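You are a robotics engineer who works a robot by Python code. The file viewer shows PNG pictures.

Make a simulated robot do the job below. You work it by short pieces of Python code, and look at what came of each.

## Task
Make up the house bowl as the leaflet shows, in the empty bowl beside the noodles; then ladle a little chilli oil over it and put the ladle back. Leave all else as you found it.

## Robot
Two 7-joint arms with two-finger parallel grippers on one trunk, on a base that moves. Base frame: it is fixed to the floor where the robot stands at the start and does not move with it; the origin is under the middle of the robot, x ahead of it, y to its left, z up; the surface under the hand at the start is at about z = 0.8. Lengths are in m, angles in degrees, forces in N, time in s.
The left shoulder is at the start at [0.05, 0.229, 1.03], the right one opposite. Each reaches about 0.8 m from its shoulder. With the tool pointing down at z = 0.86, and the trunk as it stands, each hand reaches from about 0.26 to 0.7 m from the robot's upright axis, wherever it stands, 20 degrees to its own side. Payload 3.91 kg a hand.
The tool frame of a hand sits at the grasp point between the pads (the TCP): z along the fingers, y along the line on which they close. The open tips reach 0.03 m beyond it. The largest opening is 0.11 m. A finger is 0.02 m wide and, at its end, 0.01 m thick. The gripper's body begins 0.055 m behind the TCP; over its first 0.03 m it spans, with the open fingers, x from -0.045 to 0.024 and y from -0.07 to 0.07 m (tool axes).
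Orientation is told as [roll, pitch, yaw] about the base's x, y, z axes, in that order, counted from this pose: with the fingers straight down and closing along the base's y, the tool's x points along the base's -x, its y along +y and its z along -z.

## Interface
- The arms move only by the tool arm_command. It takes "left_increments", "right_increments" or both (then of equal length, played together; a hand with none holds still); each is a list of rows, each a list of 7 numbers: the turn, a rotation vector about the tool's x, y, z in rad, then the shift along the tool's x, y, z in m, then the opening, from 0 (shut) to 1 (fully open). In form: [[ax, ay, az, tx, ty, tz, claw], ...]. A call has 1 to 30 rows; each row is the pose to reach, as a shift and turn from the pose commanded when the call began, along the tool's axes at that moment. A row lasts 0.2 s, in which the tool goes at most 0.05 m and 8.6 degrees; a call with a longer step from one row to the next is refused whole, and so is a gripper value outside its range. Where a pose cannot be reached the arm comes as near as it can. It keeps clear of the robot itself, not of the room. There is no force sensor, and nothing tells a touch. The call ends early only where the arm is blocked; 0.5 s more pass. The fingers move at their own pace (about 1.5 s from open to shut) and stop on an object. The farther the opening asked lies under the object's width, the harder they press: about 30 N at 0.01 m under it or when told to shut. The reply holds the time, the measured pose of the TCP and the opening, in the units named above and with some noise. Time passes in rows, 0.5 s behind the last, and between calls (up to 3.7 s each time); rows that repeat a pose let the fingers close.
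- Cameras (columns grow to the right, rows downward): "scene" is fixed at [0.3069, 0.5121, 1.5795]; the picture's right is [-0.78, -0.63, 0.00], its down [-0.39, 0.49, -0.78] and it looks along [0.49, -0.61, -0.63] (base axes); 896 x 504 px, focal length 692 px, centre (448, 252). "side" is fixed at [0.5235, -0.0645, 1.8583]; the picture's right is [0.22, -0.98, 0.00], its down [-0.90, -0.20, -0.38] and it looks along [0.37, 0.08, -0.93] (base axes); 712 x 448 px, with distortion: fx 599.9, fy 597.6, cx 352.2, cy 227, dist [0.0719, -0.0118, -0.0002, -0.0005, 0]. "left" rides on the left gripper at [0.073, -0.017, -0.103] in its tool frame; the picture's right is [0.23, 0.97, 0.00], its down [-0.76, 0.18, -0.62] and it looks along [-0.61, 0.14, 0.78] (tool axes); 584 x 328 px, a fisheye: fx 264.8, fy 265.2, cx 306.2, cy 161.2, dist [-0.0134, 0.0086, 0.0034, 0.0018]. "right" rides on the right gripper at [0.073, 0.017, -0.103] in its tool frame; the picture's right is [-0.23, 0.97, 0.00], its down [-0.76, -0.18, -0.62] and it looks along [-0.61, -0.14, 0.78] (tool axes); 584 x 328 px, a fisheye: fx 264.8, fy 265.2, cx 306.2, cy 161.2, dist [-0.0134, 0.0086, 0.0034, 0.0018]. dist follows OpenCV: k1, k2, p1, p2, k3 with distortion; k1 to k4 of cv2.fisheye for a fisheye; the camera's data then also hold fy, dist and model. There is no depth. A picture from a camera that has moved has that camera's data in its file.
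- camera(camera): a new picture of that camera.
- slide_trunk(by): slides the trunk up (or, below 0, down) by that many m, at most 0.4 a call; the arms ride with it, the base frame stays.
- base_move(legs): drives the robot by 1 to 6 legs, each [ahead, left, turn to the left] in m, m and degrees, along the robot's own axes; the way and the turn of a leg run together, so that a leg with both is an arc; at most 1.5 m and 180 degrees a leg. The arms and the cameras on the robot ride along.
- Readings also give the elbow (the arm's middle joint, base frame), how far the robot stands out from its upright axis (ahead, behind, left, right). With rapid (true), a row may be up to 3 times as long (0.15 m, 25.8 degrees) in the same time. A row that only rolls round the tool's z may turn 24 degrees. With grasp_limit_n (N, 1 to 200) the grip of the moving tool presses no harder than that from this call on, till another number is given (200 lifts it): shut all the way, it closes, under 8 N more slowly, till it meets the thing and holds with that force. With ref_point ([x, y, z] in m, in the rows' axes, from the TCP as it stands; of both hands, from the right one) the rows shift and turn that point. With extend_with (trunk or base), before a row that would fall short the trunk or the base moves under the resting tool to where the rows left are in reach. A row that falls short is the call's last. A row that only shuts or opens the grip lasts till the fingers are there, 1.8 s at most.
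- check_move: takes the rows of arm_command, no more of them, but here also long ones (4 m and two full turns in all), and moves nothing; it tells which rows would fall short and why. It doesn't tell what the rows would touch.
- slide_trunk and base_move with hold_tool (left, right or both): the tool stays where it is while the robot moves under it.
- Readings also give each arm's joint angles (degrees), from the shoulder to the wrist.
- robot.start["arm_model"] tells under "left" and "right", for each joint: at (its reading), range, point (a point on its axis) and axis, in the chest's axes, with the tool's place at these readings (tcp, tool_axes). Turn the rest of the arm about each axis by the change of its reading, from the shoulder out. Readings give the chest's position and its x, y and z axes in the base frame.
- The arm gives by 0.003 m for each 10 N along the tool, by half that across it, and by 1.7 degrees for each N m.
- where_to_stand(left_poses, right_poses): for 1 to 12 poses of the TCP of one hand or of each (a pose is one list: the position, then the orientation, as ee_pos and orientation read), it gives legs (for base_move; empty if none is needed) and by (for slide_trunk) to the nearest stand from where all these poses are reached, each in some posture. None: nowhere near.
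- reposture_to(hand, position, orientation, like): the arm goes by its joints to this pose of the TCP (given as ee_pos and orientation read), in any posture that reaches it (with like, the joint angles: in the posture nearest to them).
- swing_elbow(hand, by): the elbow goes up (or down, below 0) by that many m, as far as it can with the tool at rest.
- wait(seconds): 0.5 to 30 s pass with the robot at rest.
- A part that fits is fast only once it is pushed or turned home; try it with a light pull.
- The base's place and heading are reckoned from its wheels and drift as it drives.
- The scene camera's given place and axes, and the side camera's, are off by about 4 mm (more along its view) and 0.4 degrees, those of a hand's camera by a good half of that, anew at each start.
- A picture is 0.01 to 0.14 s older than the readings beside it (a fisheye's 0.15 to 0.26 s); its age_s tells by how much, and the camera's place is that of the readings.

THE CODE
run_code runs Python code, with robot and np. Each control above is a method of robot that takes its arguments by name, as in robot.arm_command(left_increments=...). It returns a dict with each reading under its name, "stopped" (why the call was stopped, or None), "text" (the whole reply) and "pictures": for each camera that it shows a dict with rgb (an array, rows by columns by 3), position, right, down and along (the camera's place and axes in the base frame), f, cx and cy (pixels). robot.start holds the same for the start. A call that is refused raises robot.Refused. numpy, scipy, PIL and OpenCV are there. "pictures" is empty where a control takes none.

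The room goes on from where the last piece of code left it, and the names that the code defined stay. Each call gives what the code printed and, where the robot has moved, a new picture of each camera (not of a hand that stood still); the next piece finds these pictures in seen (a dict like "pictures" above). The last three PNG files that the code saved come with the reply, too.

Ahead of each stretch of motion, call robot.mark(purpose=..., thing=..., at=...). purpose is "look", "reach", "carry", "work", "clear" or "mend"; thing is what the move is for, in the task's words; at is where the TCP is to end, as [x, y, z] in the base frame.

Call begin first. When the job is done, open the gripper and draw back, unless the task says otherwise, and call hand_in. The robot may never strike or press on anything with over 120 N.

Request:
begin()

```text
The code runs in /workdir/runs/start0.
time_s: 0.0
left_ee_pos: [0.3552, 0.2186, 1.0366]
left_orientation: [0.1, 0.0, 0.0]
left_opening: 0.1099
left_joint angles: [105.7, 52.5, -69.1, 114.7, 114.6, -115.2, 69.6]
left_elbow: [0.2444, 0.4657, 1.0941]
right_ee_pos: [0.5026, -0.085, 1.0971]
right_orientation: [0.0, 0.0, 0.0]
right_opening: 0.1099
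right_joint angles: [113.4, 14.9, -78.6, 63.1, -76.3, 115.2, -126.4]
right_elbow: [0.3296, -0.2864, 1.1559]
trunk travel left (down, up): [-0.25, 0.253]
robot x, y, heading: [-0.0003, 0.0011, -0.1]
stands out: [0.551, 0.295, 0.531, 0.359]
chest position: [0.0003, -0.0009, 1.0303]
chest axes: [[1.0, 0.0, 0.0], [0.0, 1.0, 0.0], [0.0, 0.0, 1.0]]
at 0 s; pictures: scene, right, left, side
```

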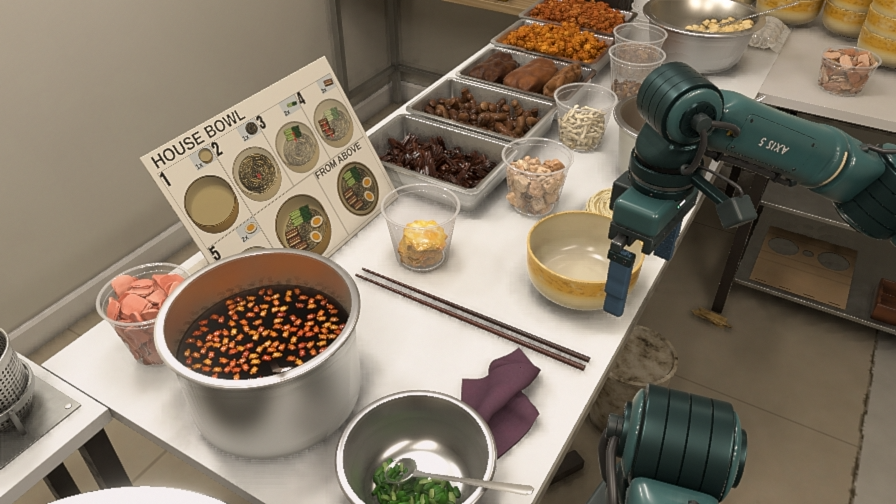

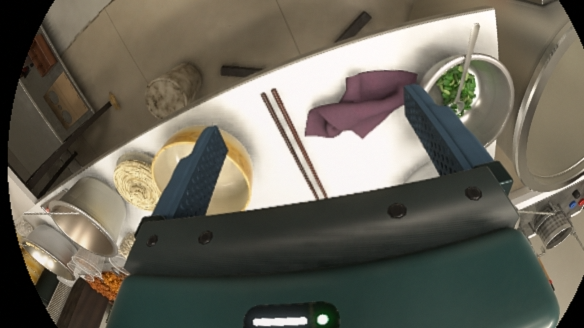

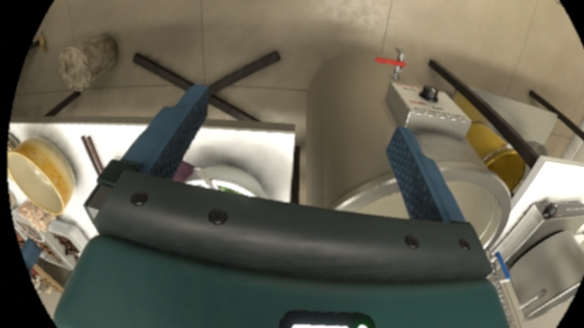

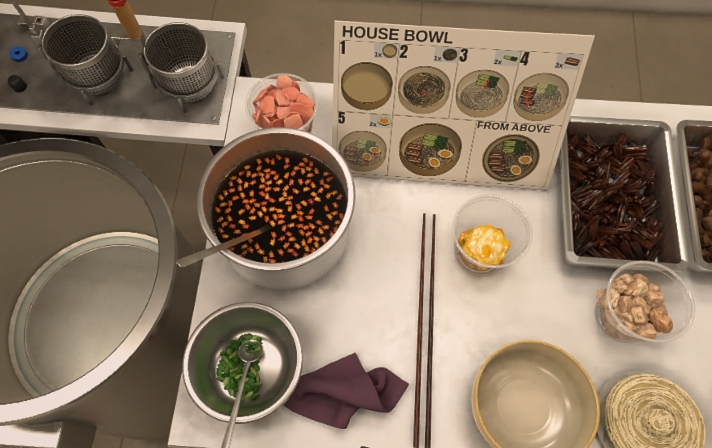

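```python
from PIL import Image
import cv2
print(robot.start.keys())
for k,v in robot.start['pictures'].items():
    print(k,{a:(b if a!='rgb' else b.shape) for a,b in v.items()})
print(robot.start['arm_model'])
S=robot.start['pictures']
def crop(img,box,s,name):
    im=Image.fromarray(img).crop(box); im=im.resize((int(im.width*s),int(im.height*s)),Image.LANCZOS); im.save(name)
crop(S['side']['rgb'],(325,10,605,200),5,'a.png')
crop(S['scene']['rgb'],(130,45,410,280),5,'b.png')
```

```text
dict_keys(['stopped', 'text', 'time_s', 'left_ee_pos', 'left_orientation', 'left_opening', 'left_joint angles', 'left_elbow', 'right_ee_pos', 'right_orientation', 'right_opening', 'right_joint angles', 'right_elbow', 'trunk travel left (down, up)', 'robot x, y, heading', 'stands out', 'chest position', 'chest axes', 'pictures', 'arm_model'])
scene {'position': array([0.3069, 0.5121, 1.5795]), 'right': array([-0.7772, -0.6293,  0.    ]), 'down': array([-0.3944,  0.487 , -0.7793]), 'along': array([ 0.4904, -0.6056, -0.6267]), 'f': 692.4, 'cx': 448.0, 'cy': 252.0, 'age_s': 0.091, 'rgb': (504, 896, 3)}
right {'position': array([ 0.4298, -0.0683,  1.199 ]), 'right': array([0.2278, 0.9737, 0.0015]), 'down': array([ 0.7607, -0.1788,  0.624 ]), 'along': array([ 0.6078, -0.141 , -0.7814]), 'f': 264.8, 'cx': 306.2, 'cy': 161.2, 'fy': 265.2, 'dist': array([-0.0134,  0.0086,  0.0034,  0.0018]), 'model': 'fisheye', 'age_s': 0.191, 'rgb': (328, 584, 3)}
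left {'position': array([0.2807, 0.2026, 1.1384]), 'right': array([-0.2271,  0.9738, -0.0013]), 'down': array([0.761 , 0.1783, 0.6238]), 'along': array([ 0.6077,  0.1407, -0.7816]), 'f': 264.8, 'cx': 306.2, 'cy': 161.2, 'fy': 265.2, 'dist': array([-0.0134,  0.0086,  0.0034,  0.0018]), 'model': 'fisheye', 'age_s': 0.167, 'rgb': (328, 584, 3)}
side {'position': array([ 0.5235, -0.0645,  1.8583]), 'right': array([ 0.216 , -0.9764,  0.    ]), 'down': array([-0.9042, -0.2   , -0.3775]), 'along': array([ 0.3686,  0.0815, -0.926 ]), 'f': 599.9, 'cx': 352.2, 'cy': 227.0, 'fy': 597.6, 'dist': array([ 0.0719, -0.0118, -0.0002, -0.0005,  0.    ]), 'model': 'radial', 'age_s': 0.107, 'rgb': (448, 712, 3)}
{'left': {'at': [105.72, 52.52, -69.11, 114.71, 114.65, -115.17, 69.59], 'range': [[-66.0, 170.0], [-23.0, 147.0], [-147.0, 147.0], [2.0, 144.0], [-164.0, 164.0], [-115.0, 115.0], [-172.0, 172.0]], 'point': [[0.05, 0.1646, 0.0], [0.05, 0.229, 0.0], [0.1045, 0.3028, 0.0153], [0.2439, 0.4636, 0.062], [0.29, 0.3919, 0.1104], [0.3545, 0.2188, 0.1971], [0.3544, 0.2188, 0.1421]], 'axis': [[0.0, -1.0, 0.0], [-0.2709, 0.0, 0.9626], [-0.5858, -0.7935, -0.1649], [0.5254, -0.2169, -0.8227], [-0.3157, 0.8482, -0.4253], [-0.9372, -0.3488, 0.0002], [0.0002, 0.0001, 1.0]], 'slides': [False, False, False, False, False, False, False], 'tcp': [0.3544, 0.2188, 0.0071], 'tool_axes': [[-1.0, 0.0, 0.0002], [0.0, 1.0, -0.0001], [-0.0002, -0.0001, -1.0]]}, 'right': {'at': [113.4, 14.88, -78.55, 63.09, -76.28, 115.16, -126.4], 'range': [[-66.0, 170.0], [-23.0, 147.0], [-147.0, 147.0], [2.0, 144.0], [-164.0, 164.0], [-115.0, 115.0], [-172.0, 172.0]], 'point': [[0.05, -0.1646, 0.0], [0.05, -0.229, 0.0], [0.1325, -0.2529, 0.0357], [0.328, -0.2897, 0.1246], [0.394, -0.2329, 0.1698], [0.5036, -0.0843, 0.2565], [0.5036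, -0.0843, 0.2015]], 'axis': [[0.0, -1.0, 0.0], [0.3972, 0.0, -0.9177], [0.887, -0.2568, 0.3839], [-0.4361, -0.1918, 0.8792], [0.5371, 0.7284, 0.4253], [-0.8049, 0.5934, 0.0], [0.0001, 0.0002, -1.0]], 'slides': [False, False, False, False, False, False, False], 'tcp': [0.5036, -0.0843, 0.0665], 'tool_axes': [[-1.0, 0.0001, -0.0001], [0.0001, 1.0, 0.0002], [0.0001, 0.0002, -1.0]]}}
at 0 s; pictures: a.png, b.png
```

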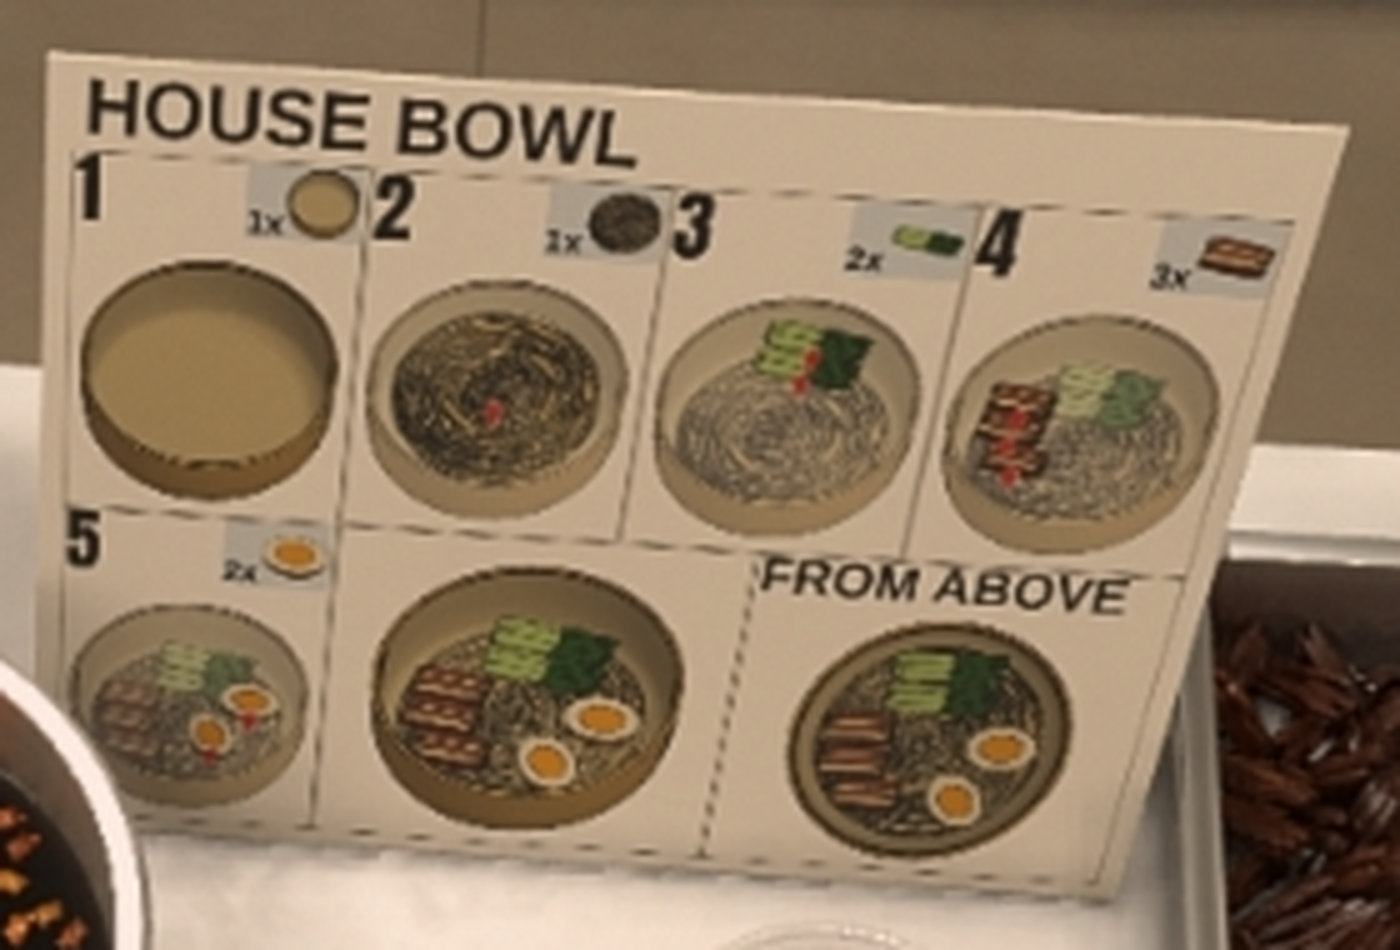

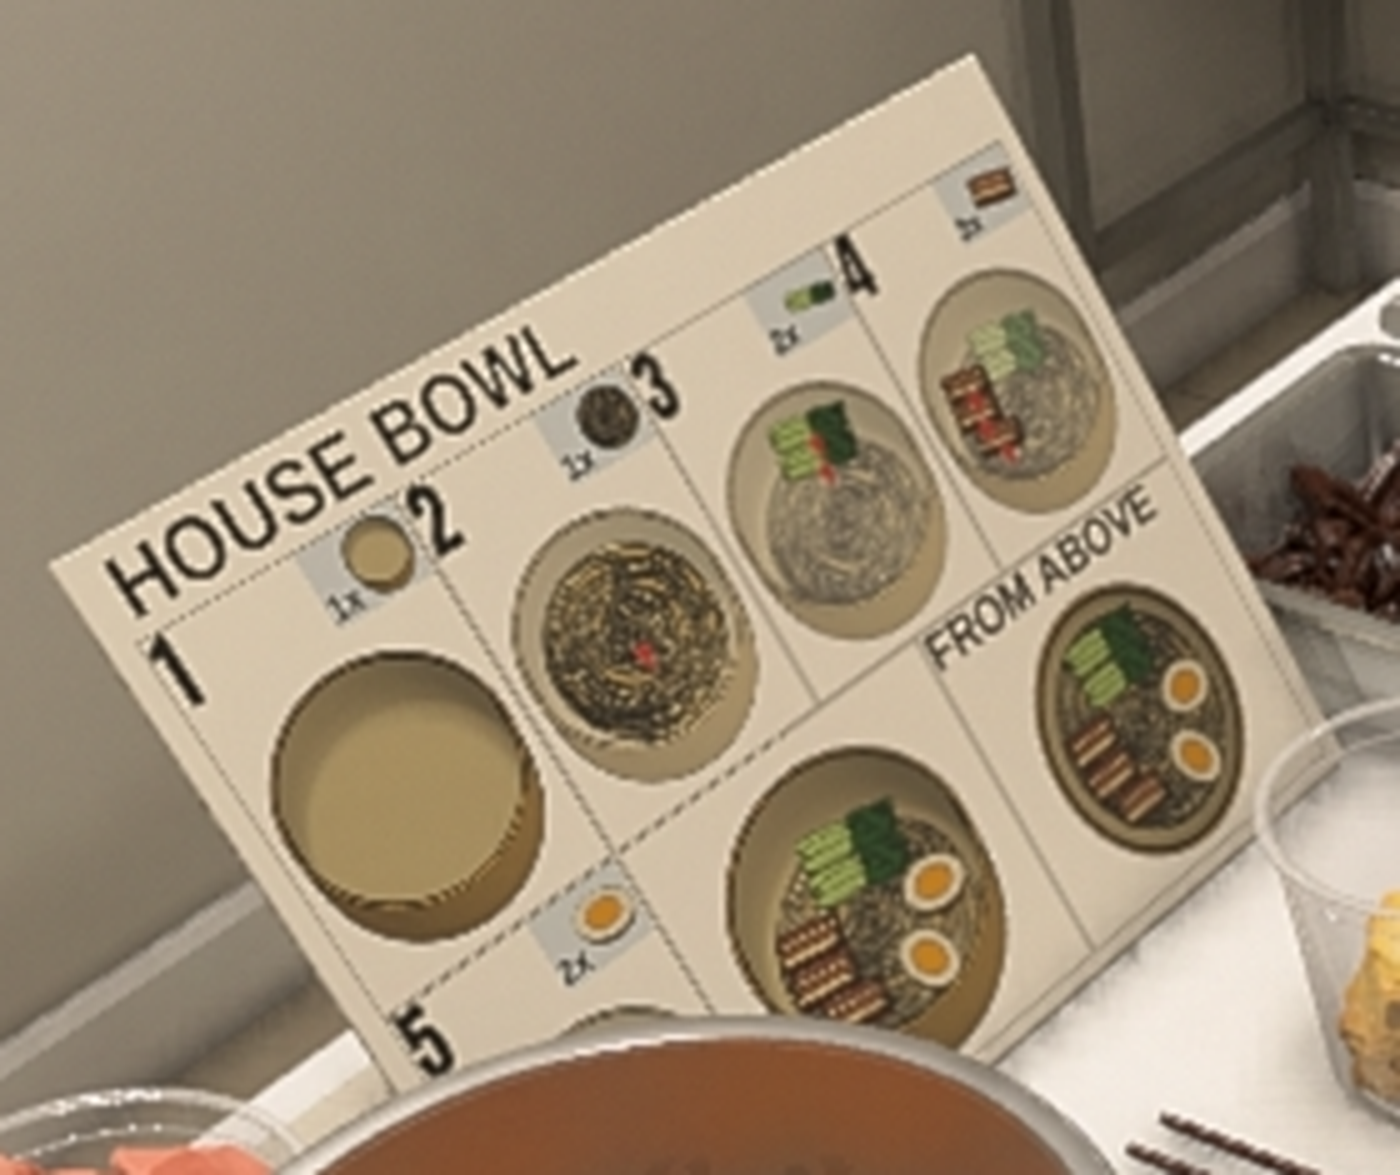

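```python
crop(S['scene']['rgb'],(480,0,896,330),3.4,'a.png')
crop(S['right']['rgb'],(0,60,300,328),4.5,'b.png')
crop(S['side']['rgb'],(0,0,712,448),2,'c.png')
```

```text
at 0 s; pictures: a.png, b.png, c.png
```

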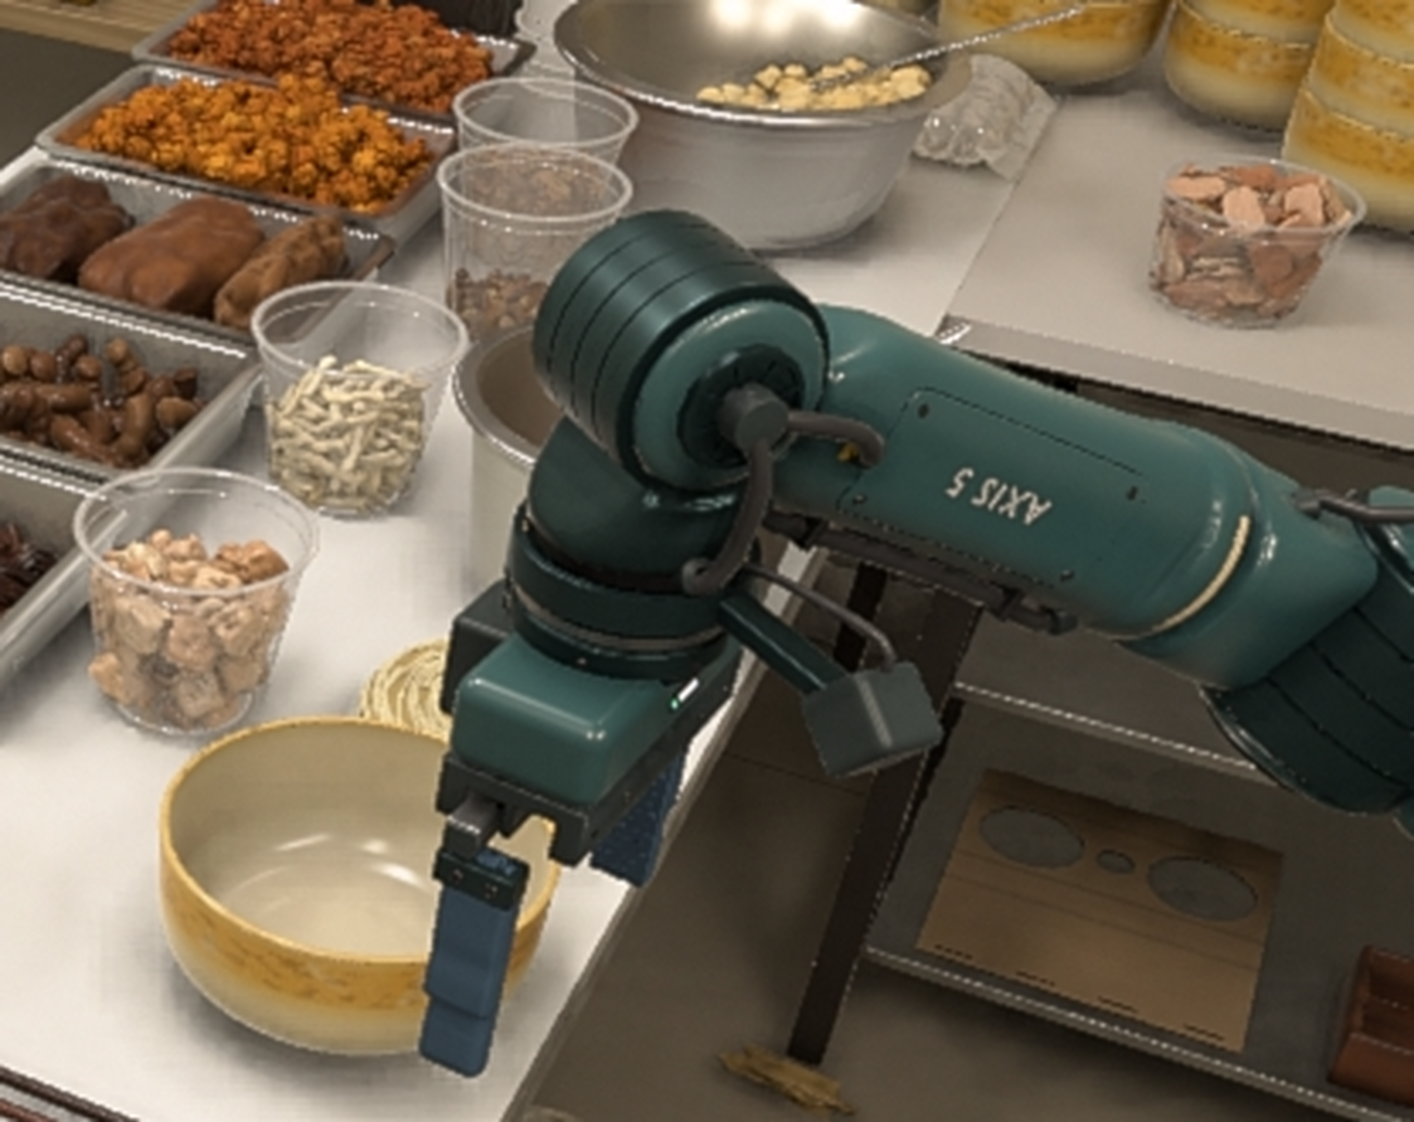

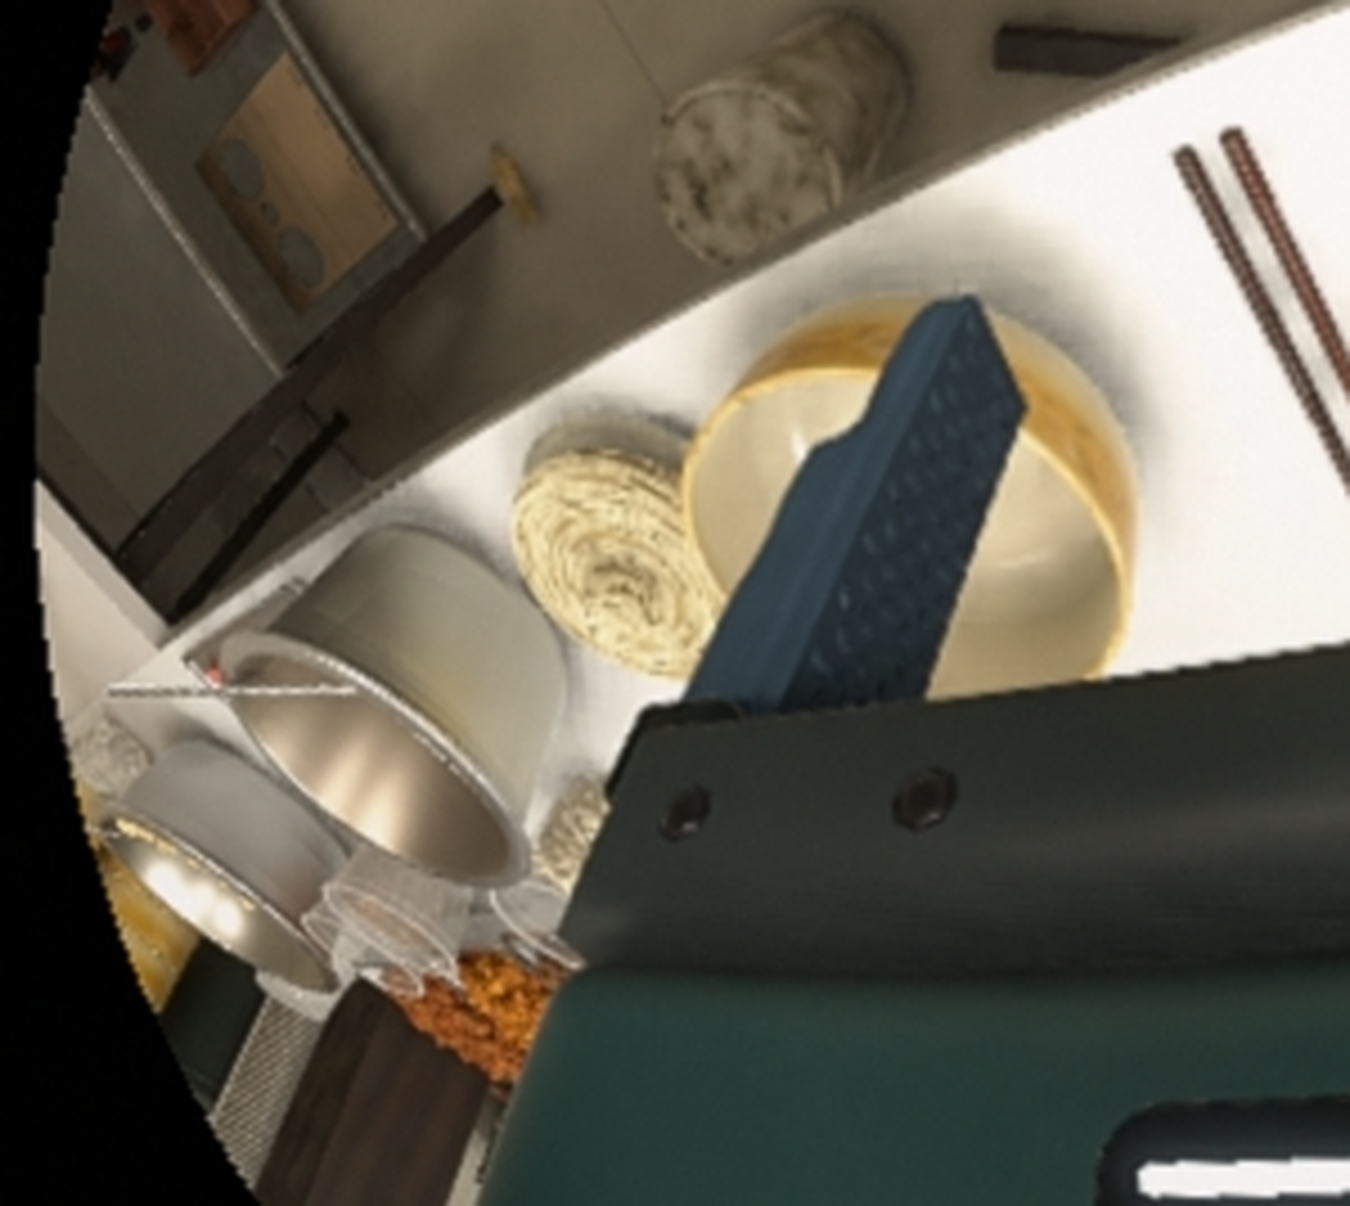

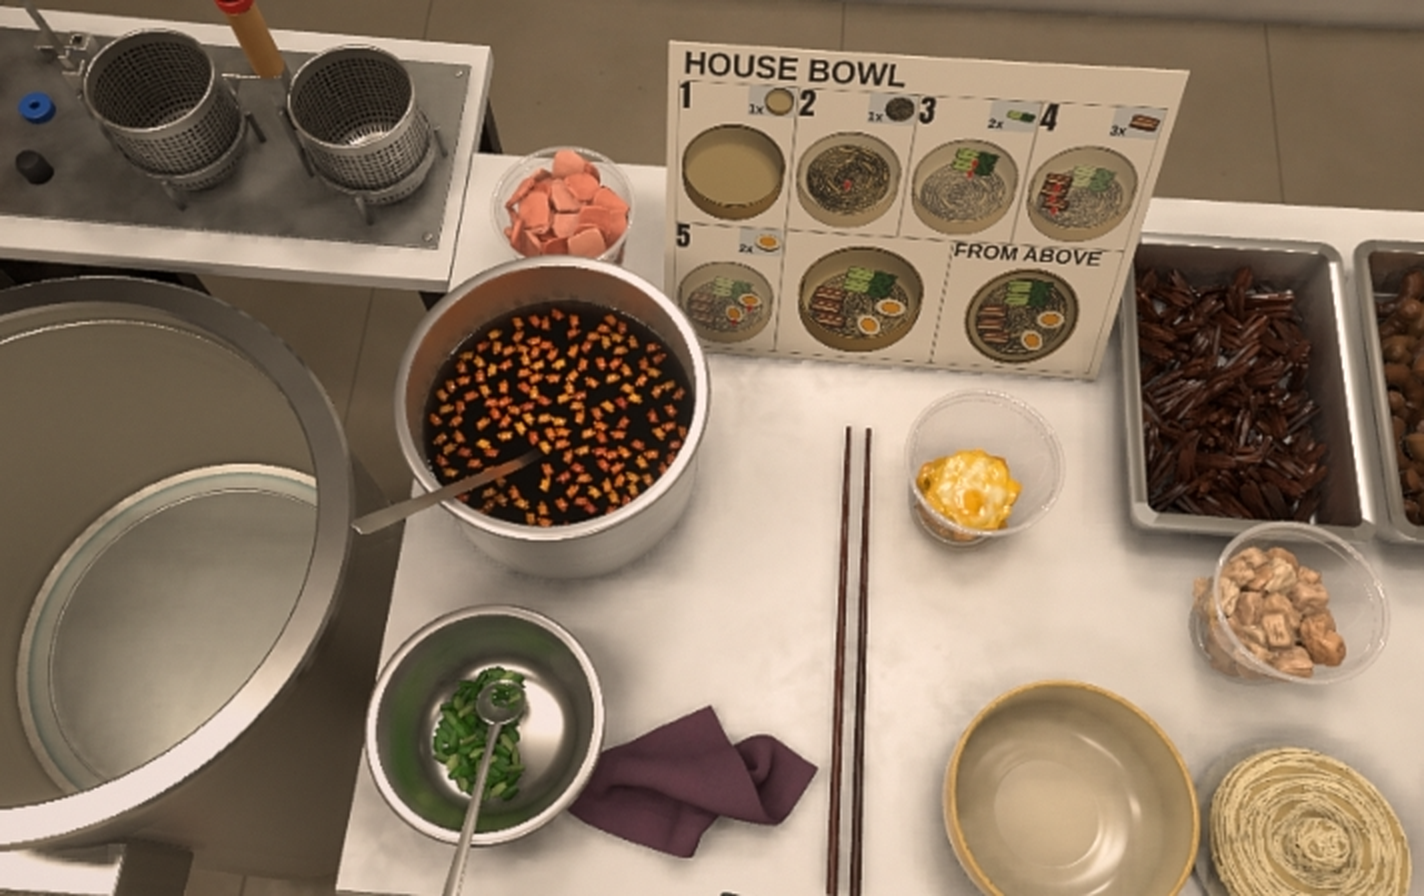

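```python
from scipy.spatial.transform import Rotation as Rot
def ray(c,uv):
    uv=np.array(uv,float).reshape(-1,1,2)
    K=np.array([[c['f'],0,c['cx']],[0,c.get('fy',c['f']),c['cy']],[0,0,1]])
    m=c.get('model')
    if m=='fisheye':
        xd=(uv[:,0,0]-c['cx'])/c['f']; yd=(uv[:,0,1]-c['cy'])/c['fy']; td=np.hypot(xd,yd); t=td.copy(); k=c['dist']
        for _ in range(20):
            f=t*(1+k[0]*t**2+k[1]*t**4+k[2]*t**6+k[3]*t**8)-td
            t-=f/(1+3*k[0]*t**2+5*k[1]*t**4+7*k[2]*t**6+9*k[3]*t**8)
        d=np.c_[np.sin(t)*xd/np.maximum(td,1e-9),np.sin(t)*yd/np.maximum(td,1e-9),np.cos(t)]
    else:
        n=cv2.undistortPoints(uv,K,np.array(c['dist']) if m else None).reshape(-1,2)
        d=np.c_[n,np.ones(len(n))]
    d=d@np.array([c['right'],c['down'],c['along']])
    return d/np.linalg.norm(d,axis=1)[:,None]
def onz(c,uv,z):
    d=ray(c,uv); p=np.array(c['position']); r=p+d*((z-p[2])/d[:,2])[:,None]
    return r[0] if len(r)==1 else r
def proj(c,P):
    P=np.array(P,float).reshape(-1,3); q=(P-c['position'])@np.array([c['right'],c['down'],c['along']]).T
    m=c.get('model')
    if m=='fisheye':
        r=np.hypot(q[:,0],q[:,1]); t=np.arctan2(r,q[:,2]); k=c['dist']
        td=t*(1+k[0]*t**2+k[1]*t**4+k[2]*t**6+k[3]*t**8)
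        u=np.c_[c['cx']+c['f']*td*q[:,0]/np.maximum(r,1e-9),c['cy']+c['fy']*td*q[:,1]/np.maximum(r,1e-9)]
    else:
        K=np.array([[c['f'],0,c['cx']],[0,c.get('fy',c['f']),c['cy']],[0,0,1]])
        u=cv2.projectPoints(q.reshape(-1,1,3),np.zeros(3),np.zeros(3),K,np.array(c['dist']) if m else None)[0].reshape(-1,2)
    return u[0] if len(u)==1 else u
def tri(*obs):
    A=np.zeros((3,3));b=np.zeros(3)
    L=[]
    for c,uv in obs:
        d=ray(c,uv)[0];M=np.eye(3)-np.outer(d,d);A+=M;b+=M@c['position'];L.append((M,c['position']))
    p=np.linalg.solve(A,b)
    return p.round(4),[round(float(np.linalg.norm(M@(p-o))),4) for M,o in L]
np.set_printoptions(precision=4,suppress=True,linewidth=150)
sc,sd=S['scene'],S['side']
print('chopstick tip',tri((sc,(363,269)),(sd,(434,214))))
print('chopstick tip',tri((sc,(356,275)),(sd,(424,214))))
print('leaflet tl',tri((sc,(140,158)),(sd,(334.5,20.5))))
print('leaflet tr',tri((sc,(324.5,56)),(sd,(594.5,35.5))))
print('cloth',tri((sc,(520,348)),(sd,(408,384))))
print('ladle end',onz(sd,(178,264),1.0))
for n,uv in dict(potbase=(88,179),tray=(58,193),tray2=(45,208),noodle=(137,182),edge=(38,202),e2=(300,60),e3=(495,10)).items(): print(n,onz(S['right'],uv,0.8))
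crop(S['left']['rgb'],(0,0,584,328),2.4,'a.png')
crop(S['right']['rgb'],(0,150,130,280),9,'b.png')
```

```text
chopstick tip (array([ 1.0102, -0.119 ,  0.7903]), [0.0007, 0.0007])
chopstick tip (array([ 1.0068, -0.0997,  0.7906]), [0.0017, 0.0017])
leaflet tl (array([1.2035, 0.1165, 1.0536]), [0.001, 0.001])
leaflet tr (array([ 1.2643, -0.3065,  1.0524]), [0.0024, 0.0024])
cloth (array([ 0.6815, -0.1271,  0.8017]), [0.0011, 0.0011])
ladle end [0.7501 0.2528 1.    ]
potbase [ 0.664  -0.7359  0.8   ]
tray [ 0.6834 -0.9644  0.8   ]
tray2 [ 0.7341 -1.169   0.8   ]
noodle [ 0.7088 -0.556   0.8   ]
edge [ 0.6994 -1.1843  0.8   ]
e2 [ 0.5443 -0.1043  0.8   ]
e3 [0.4985 0.2396 0.8   ]
at 0 s; pictures: a.png, b.png
```

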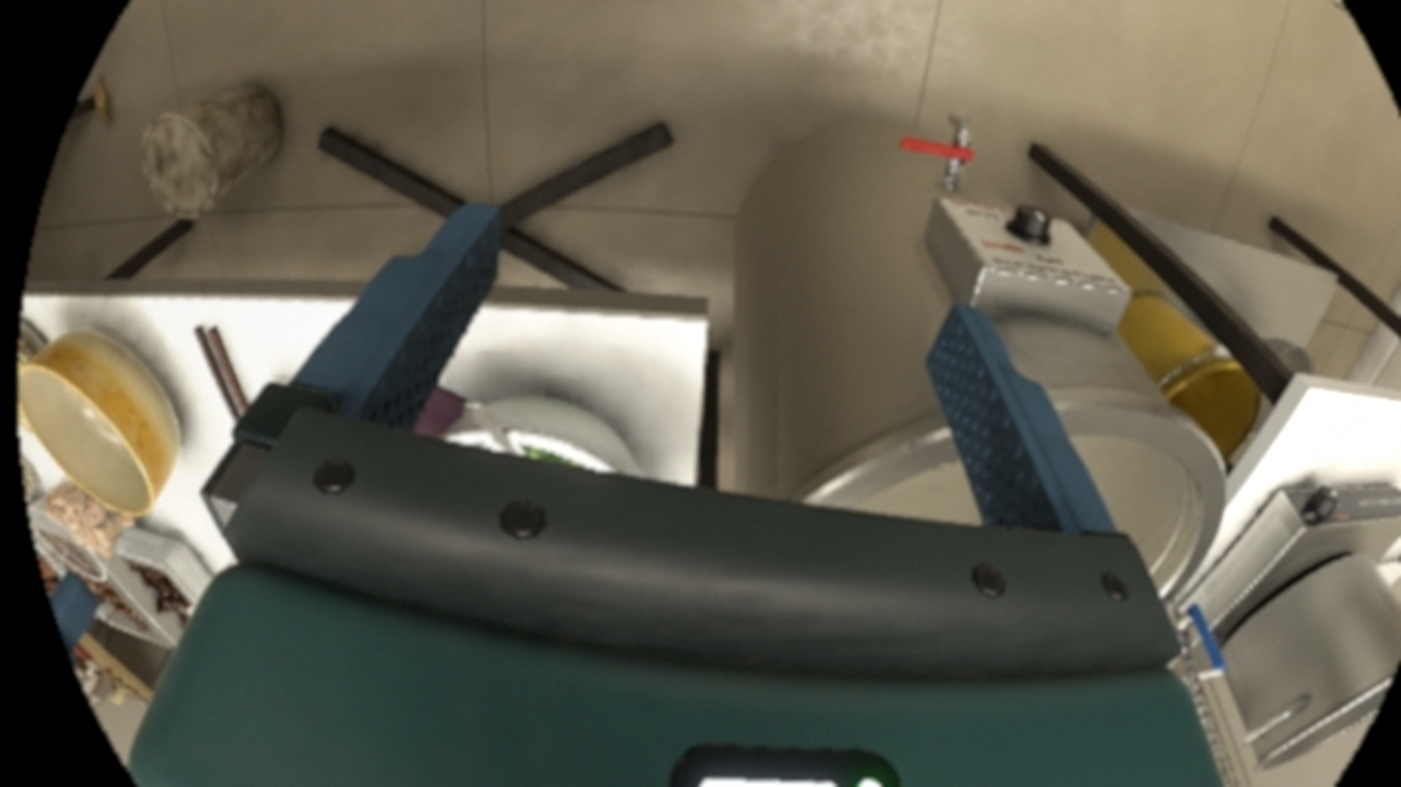

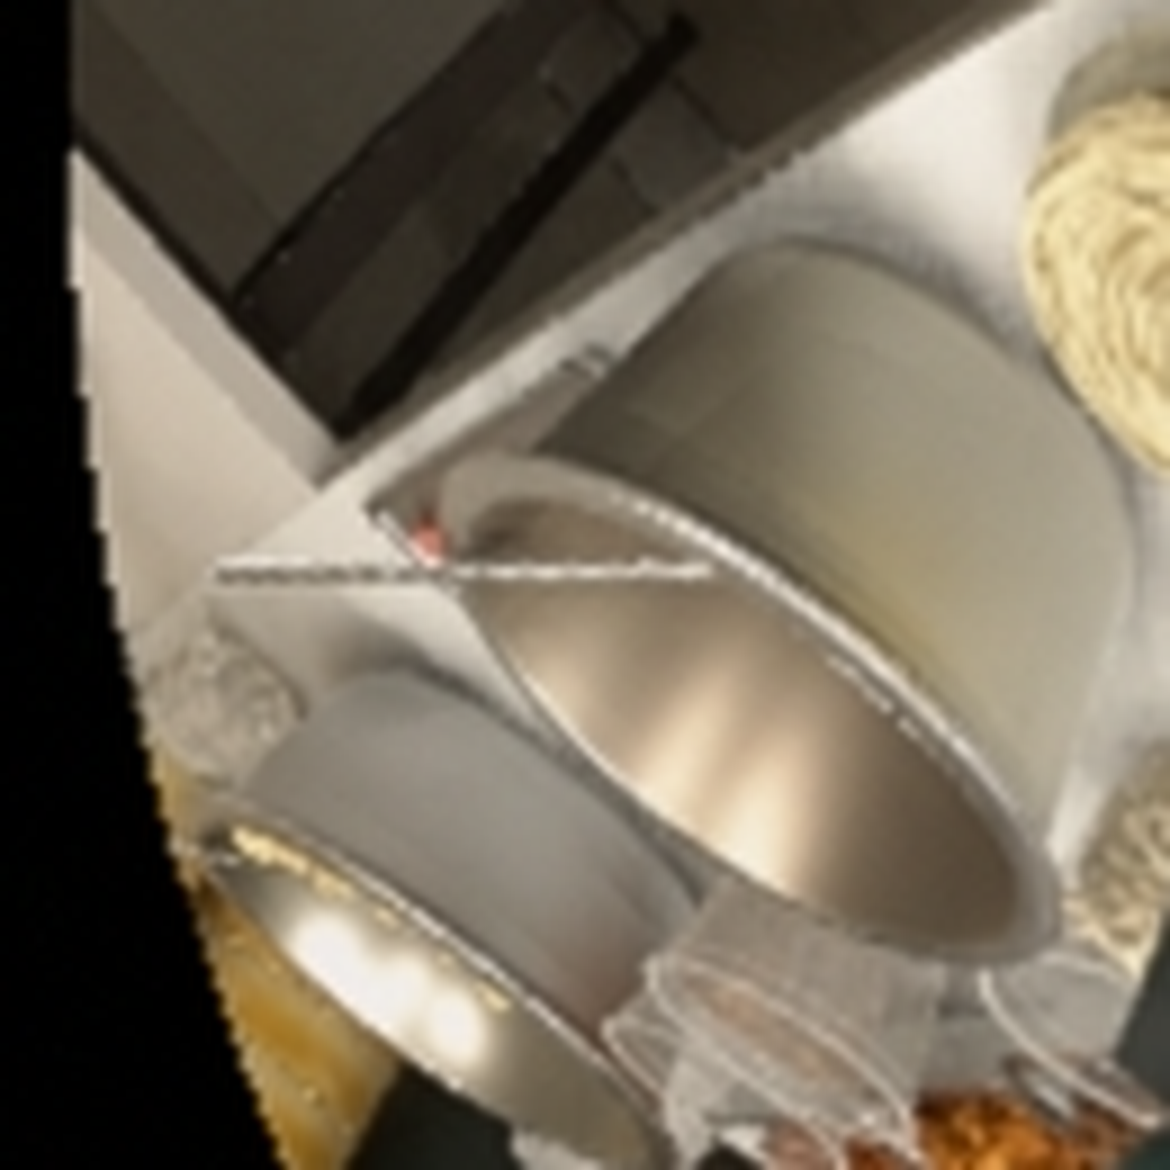

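```python
crop(S['side']['rgb'],(460,320,712,448),5.5,'a.png')
crop(S['right']['rgb'],(100,110,270,230),8,'b.png')
crop(S['scene']['rgb'],(510,170,690,330),7,'c.png')
```

```text
at 0 s; pictures: a.png, b.png, c.png
```

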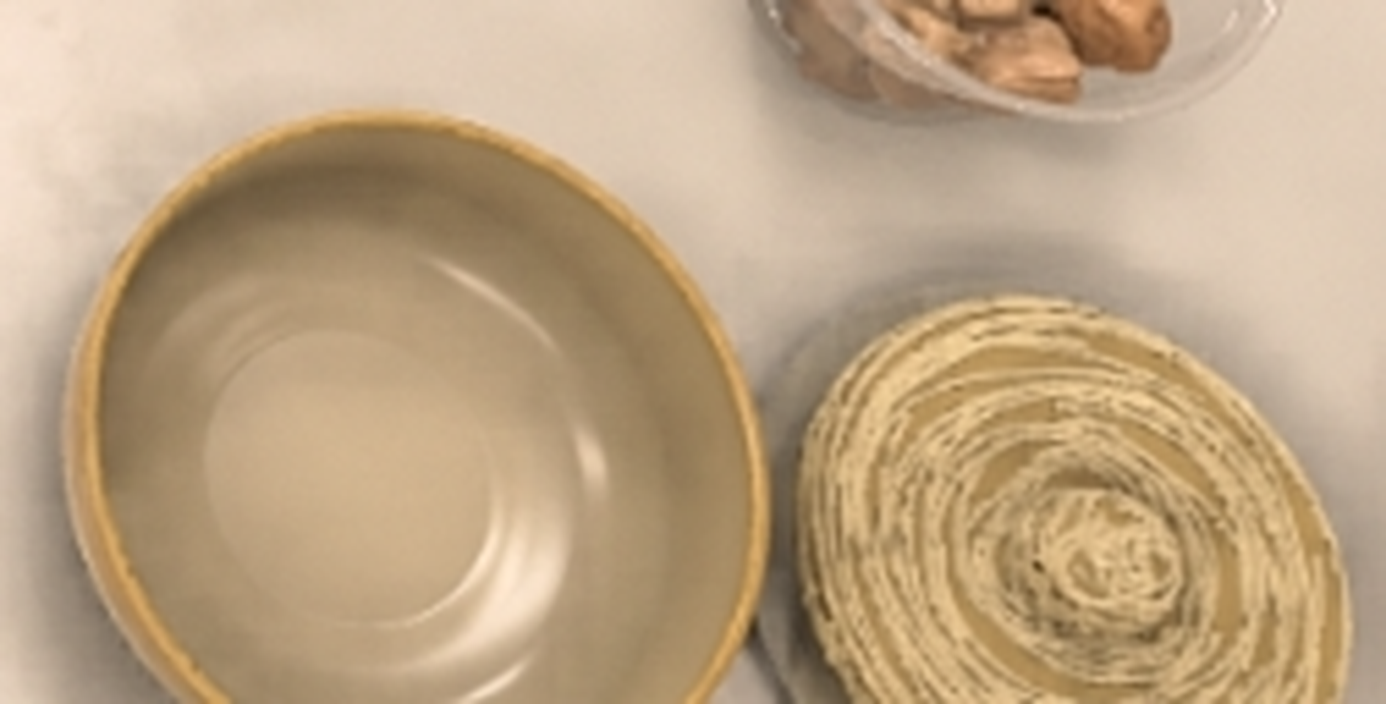

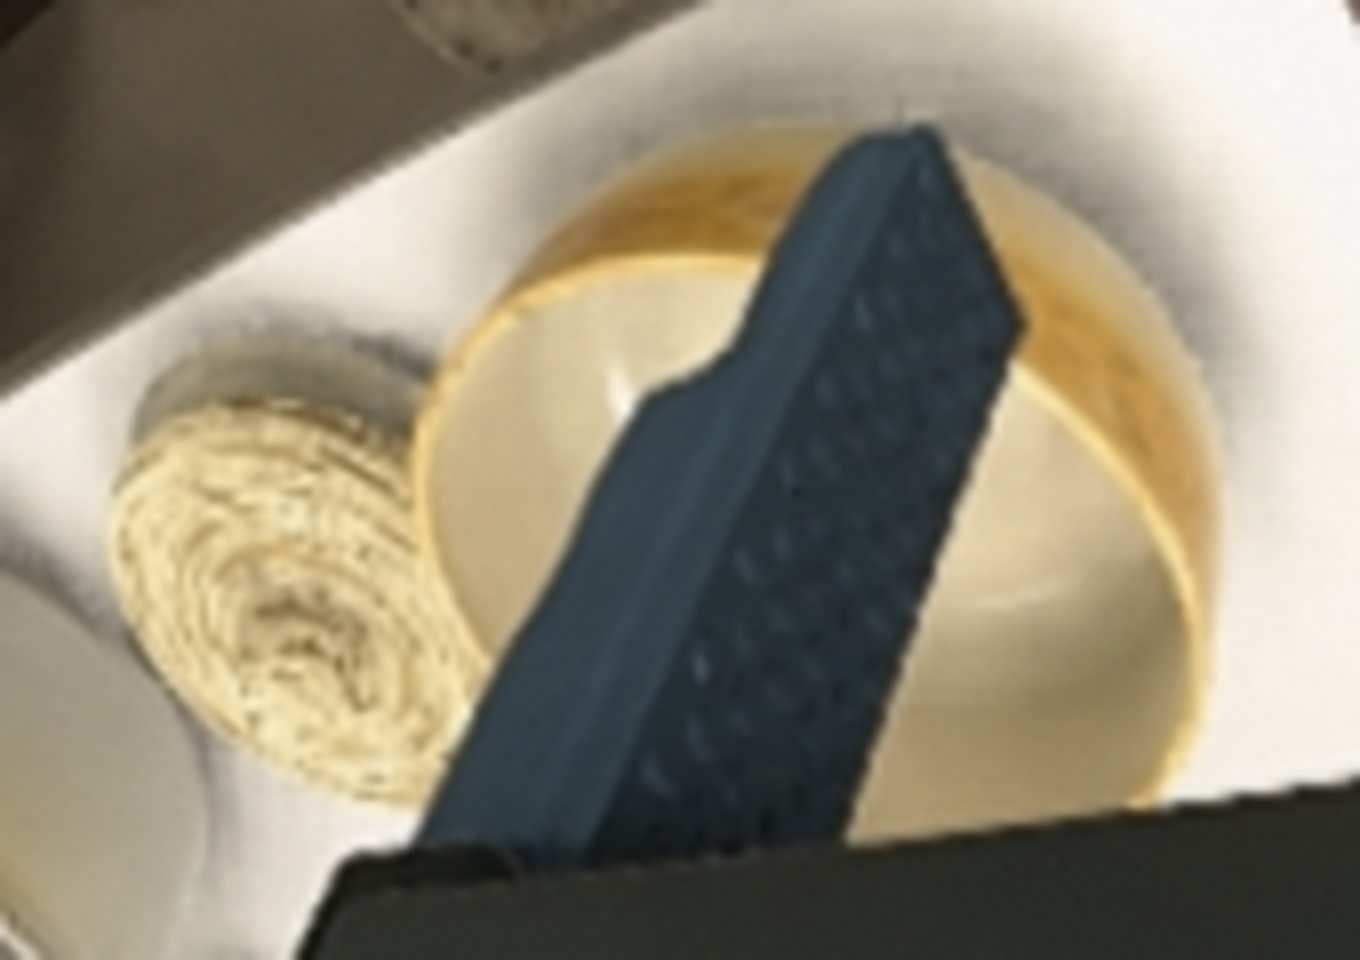

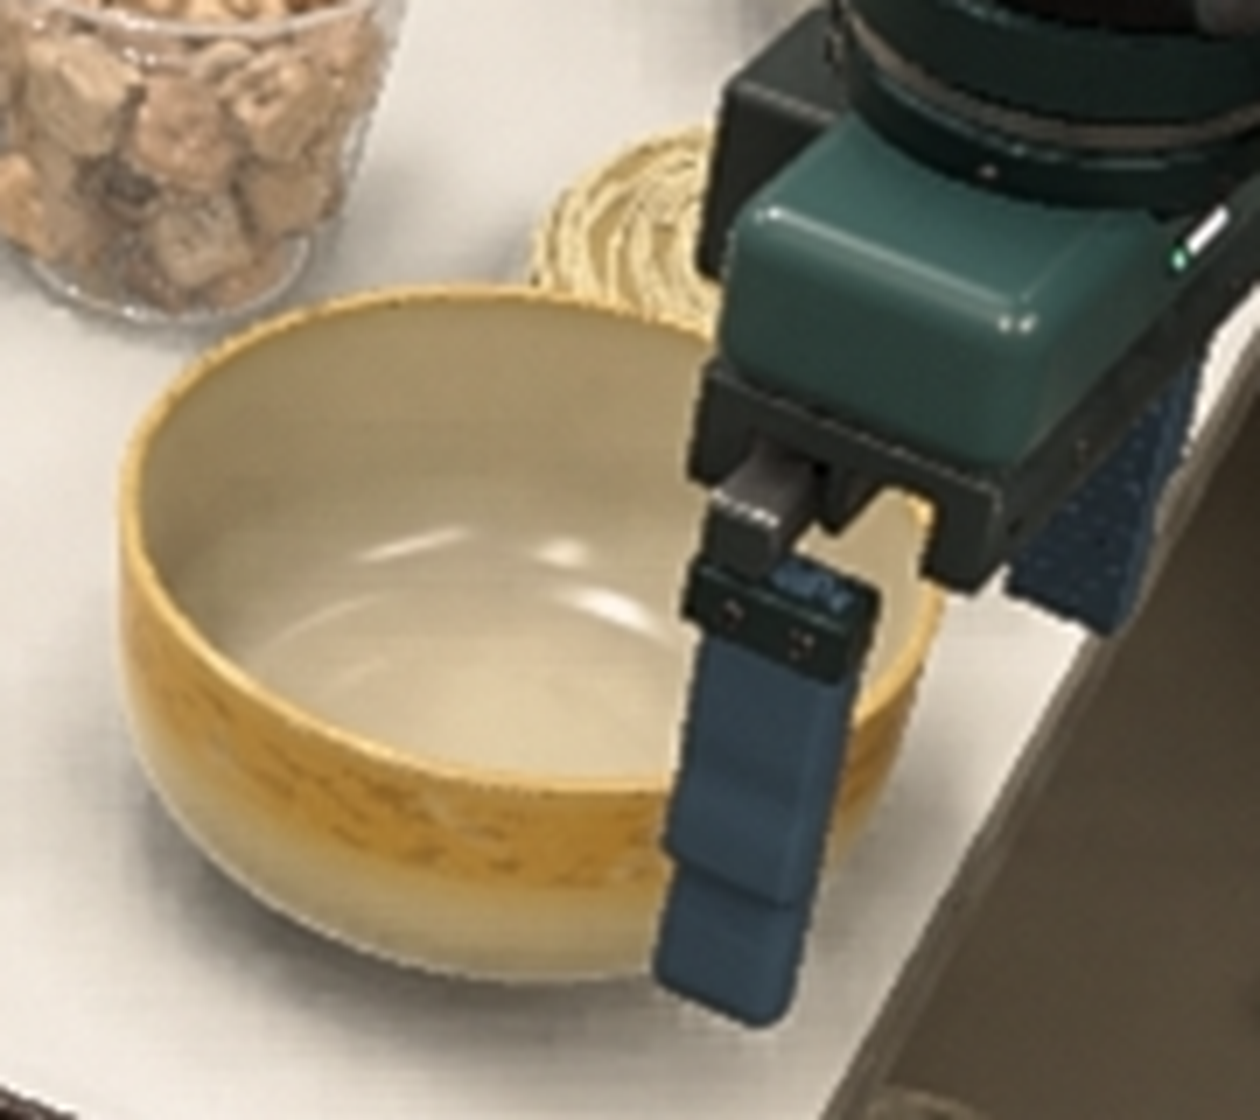

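```python
from scipy.optimize import least_squares
def cp(pts,box,s): return (np.array(pts,float)+0.5)/s-0.5+np.array(box[:2])
def fitcirc(obs,x0,fixz=None):
    def res(x):
        out=[]
        z=x[2] if fixz is None else fixz
        for c,pts in obs:
            P=onz(c,pts,z).reshape(-1,3); out+=list(np.hypot(P[:,0]-x[0],P[:,1]-x[1])-x[3])
        return out
    r=least_squares(res,x0); return r.x.round(4),np.abs(r.fun).max().round(4)
bs=cp([(385,118),(200,178),(110,295),(92,440),(130,580),(215,695),(560,160),(690,295),(760,490),(745,610),(700,695)],(460,320),5.5)
bc=cp([(128,500),(200,365),(330,300),(470,288),(650,315),(200,650),(350,745),(560,783),(930,610),(880,705)],(510,170),7)
br=cp([(420,470),(500,310),(660,258),(1080,430),(1200,640),(1165,790),(470,640)],(100,110),8)
print('bowl',fitcirc([(sd,bs),(sc,bc)],[.7,-.35,.88,.1]))
print('bowl',fitcirc([(sd,bs),(sc,bc),(S['right'],br)],[.7,-.35,.88,.1]))
ns=cp([(1020,295),(860,375),(800,490),(815,610),(860,700),(1170,335),(1300,470),(1350,610),(1340,700)],(460,320),5.5)
nc=cp([(530,275),(560,200),(620,150),(700,125)],(510,170),7)
nr=cp([(110,520),(140,445),(240,402),(380,430),(135,635),(230,745),(350,800)],(100,110),8)
print('nest',fitcirc([(sd,ns),(sc,nc),(S['right'],nr)],[.7,-.55,.83,.08]))
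print('knot',tri((sd,cp([(1110,550)],(460,320),5.5)),(S['right'],cp([(295,685)],(100,110),8))))
crop(S['side']['rgb'],(160,110,380,310),6,'a.png')
crop(S['scene']['rgb'],(140,230,380,470),5,'b.png')
```

```text
bowl (array([ 0.6909, -0.3209,  0.8809,  0.0934]), np.float64(0.0034))
bowl (array([ 0.6899, -0.3221,  0.8807,  0.0938]), np.float64(0.0046))
nest (array([ 0.7046, -0.518 ,  0.834 ,  0.0792]), np.float64(0.0109))
knot (array([ 0.7075, -0.5209,  0.8533]), [0.0016, 0.0016])
at 0 s; pictures: a.png, b.png
```

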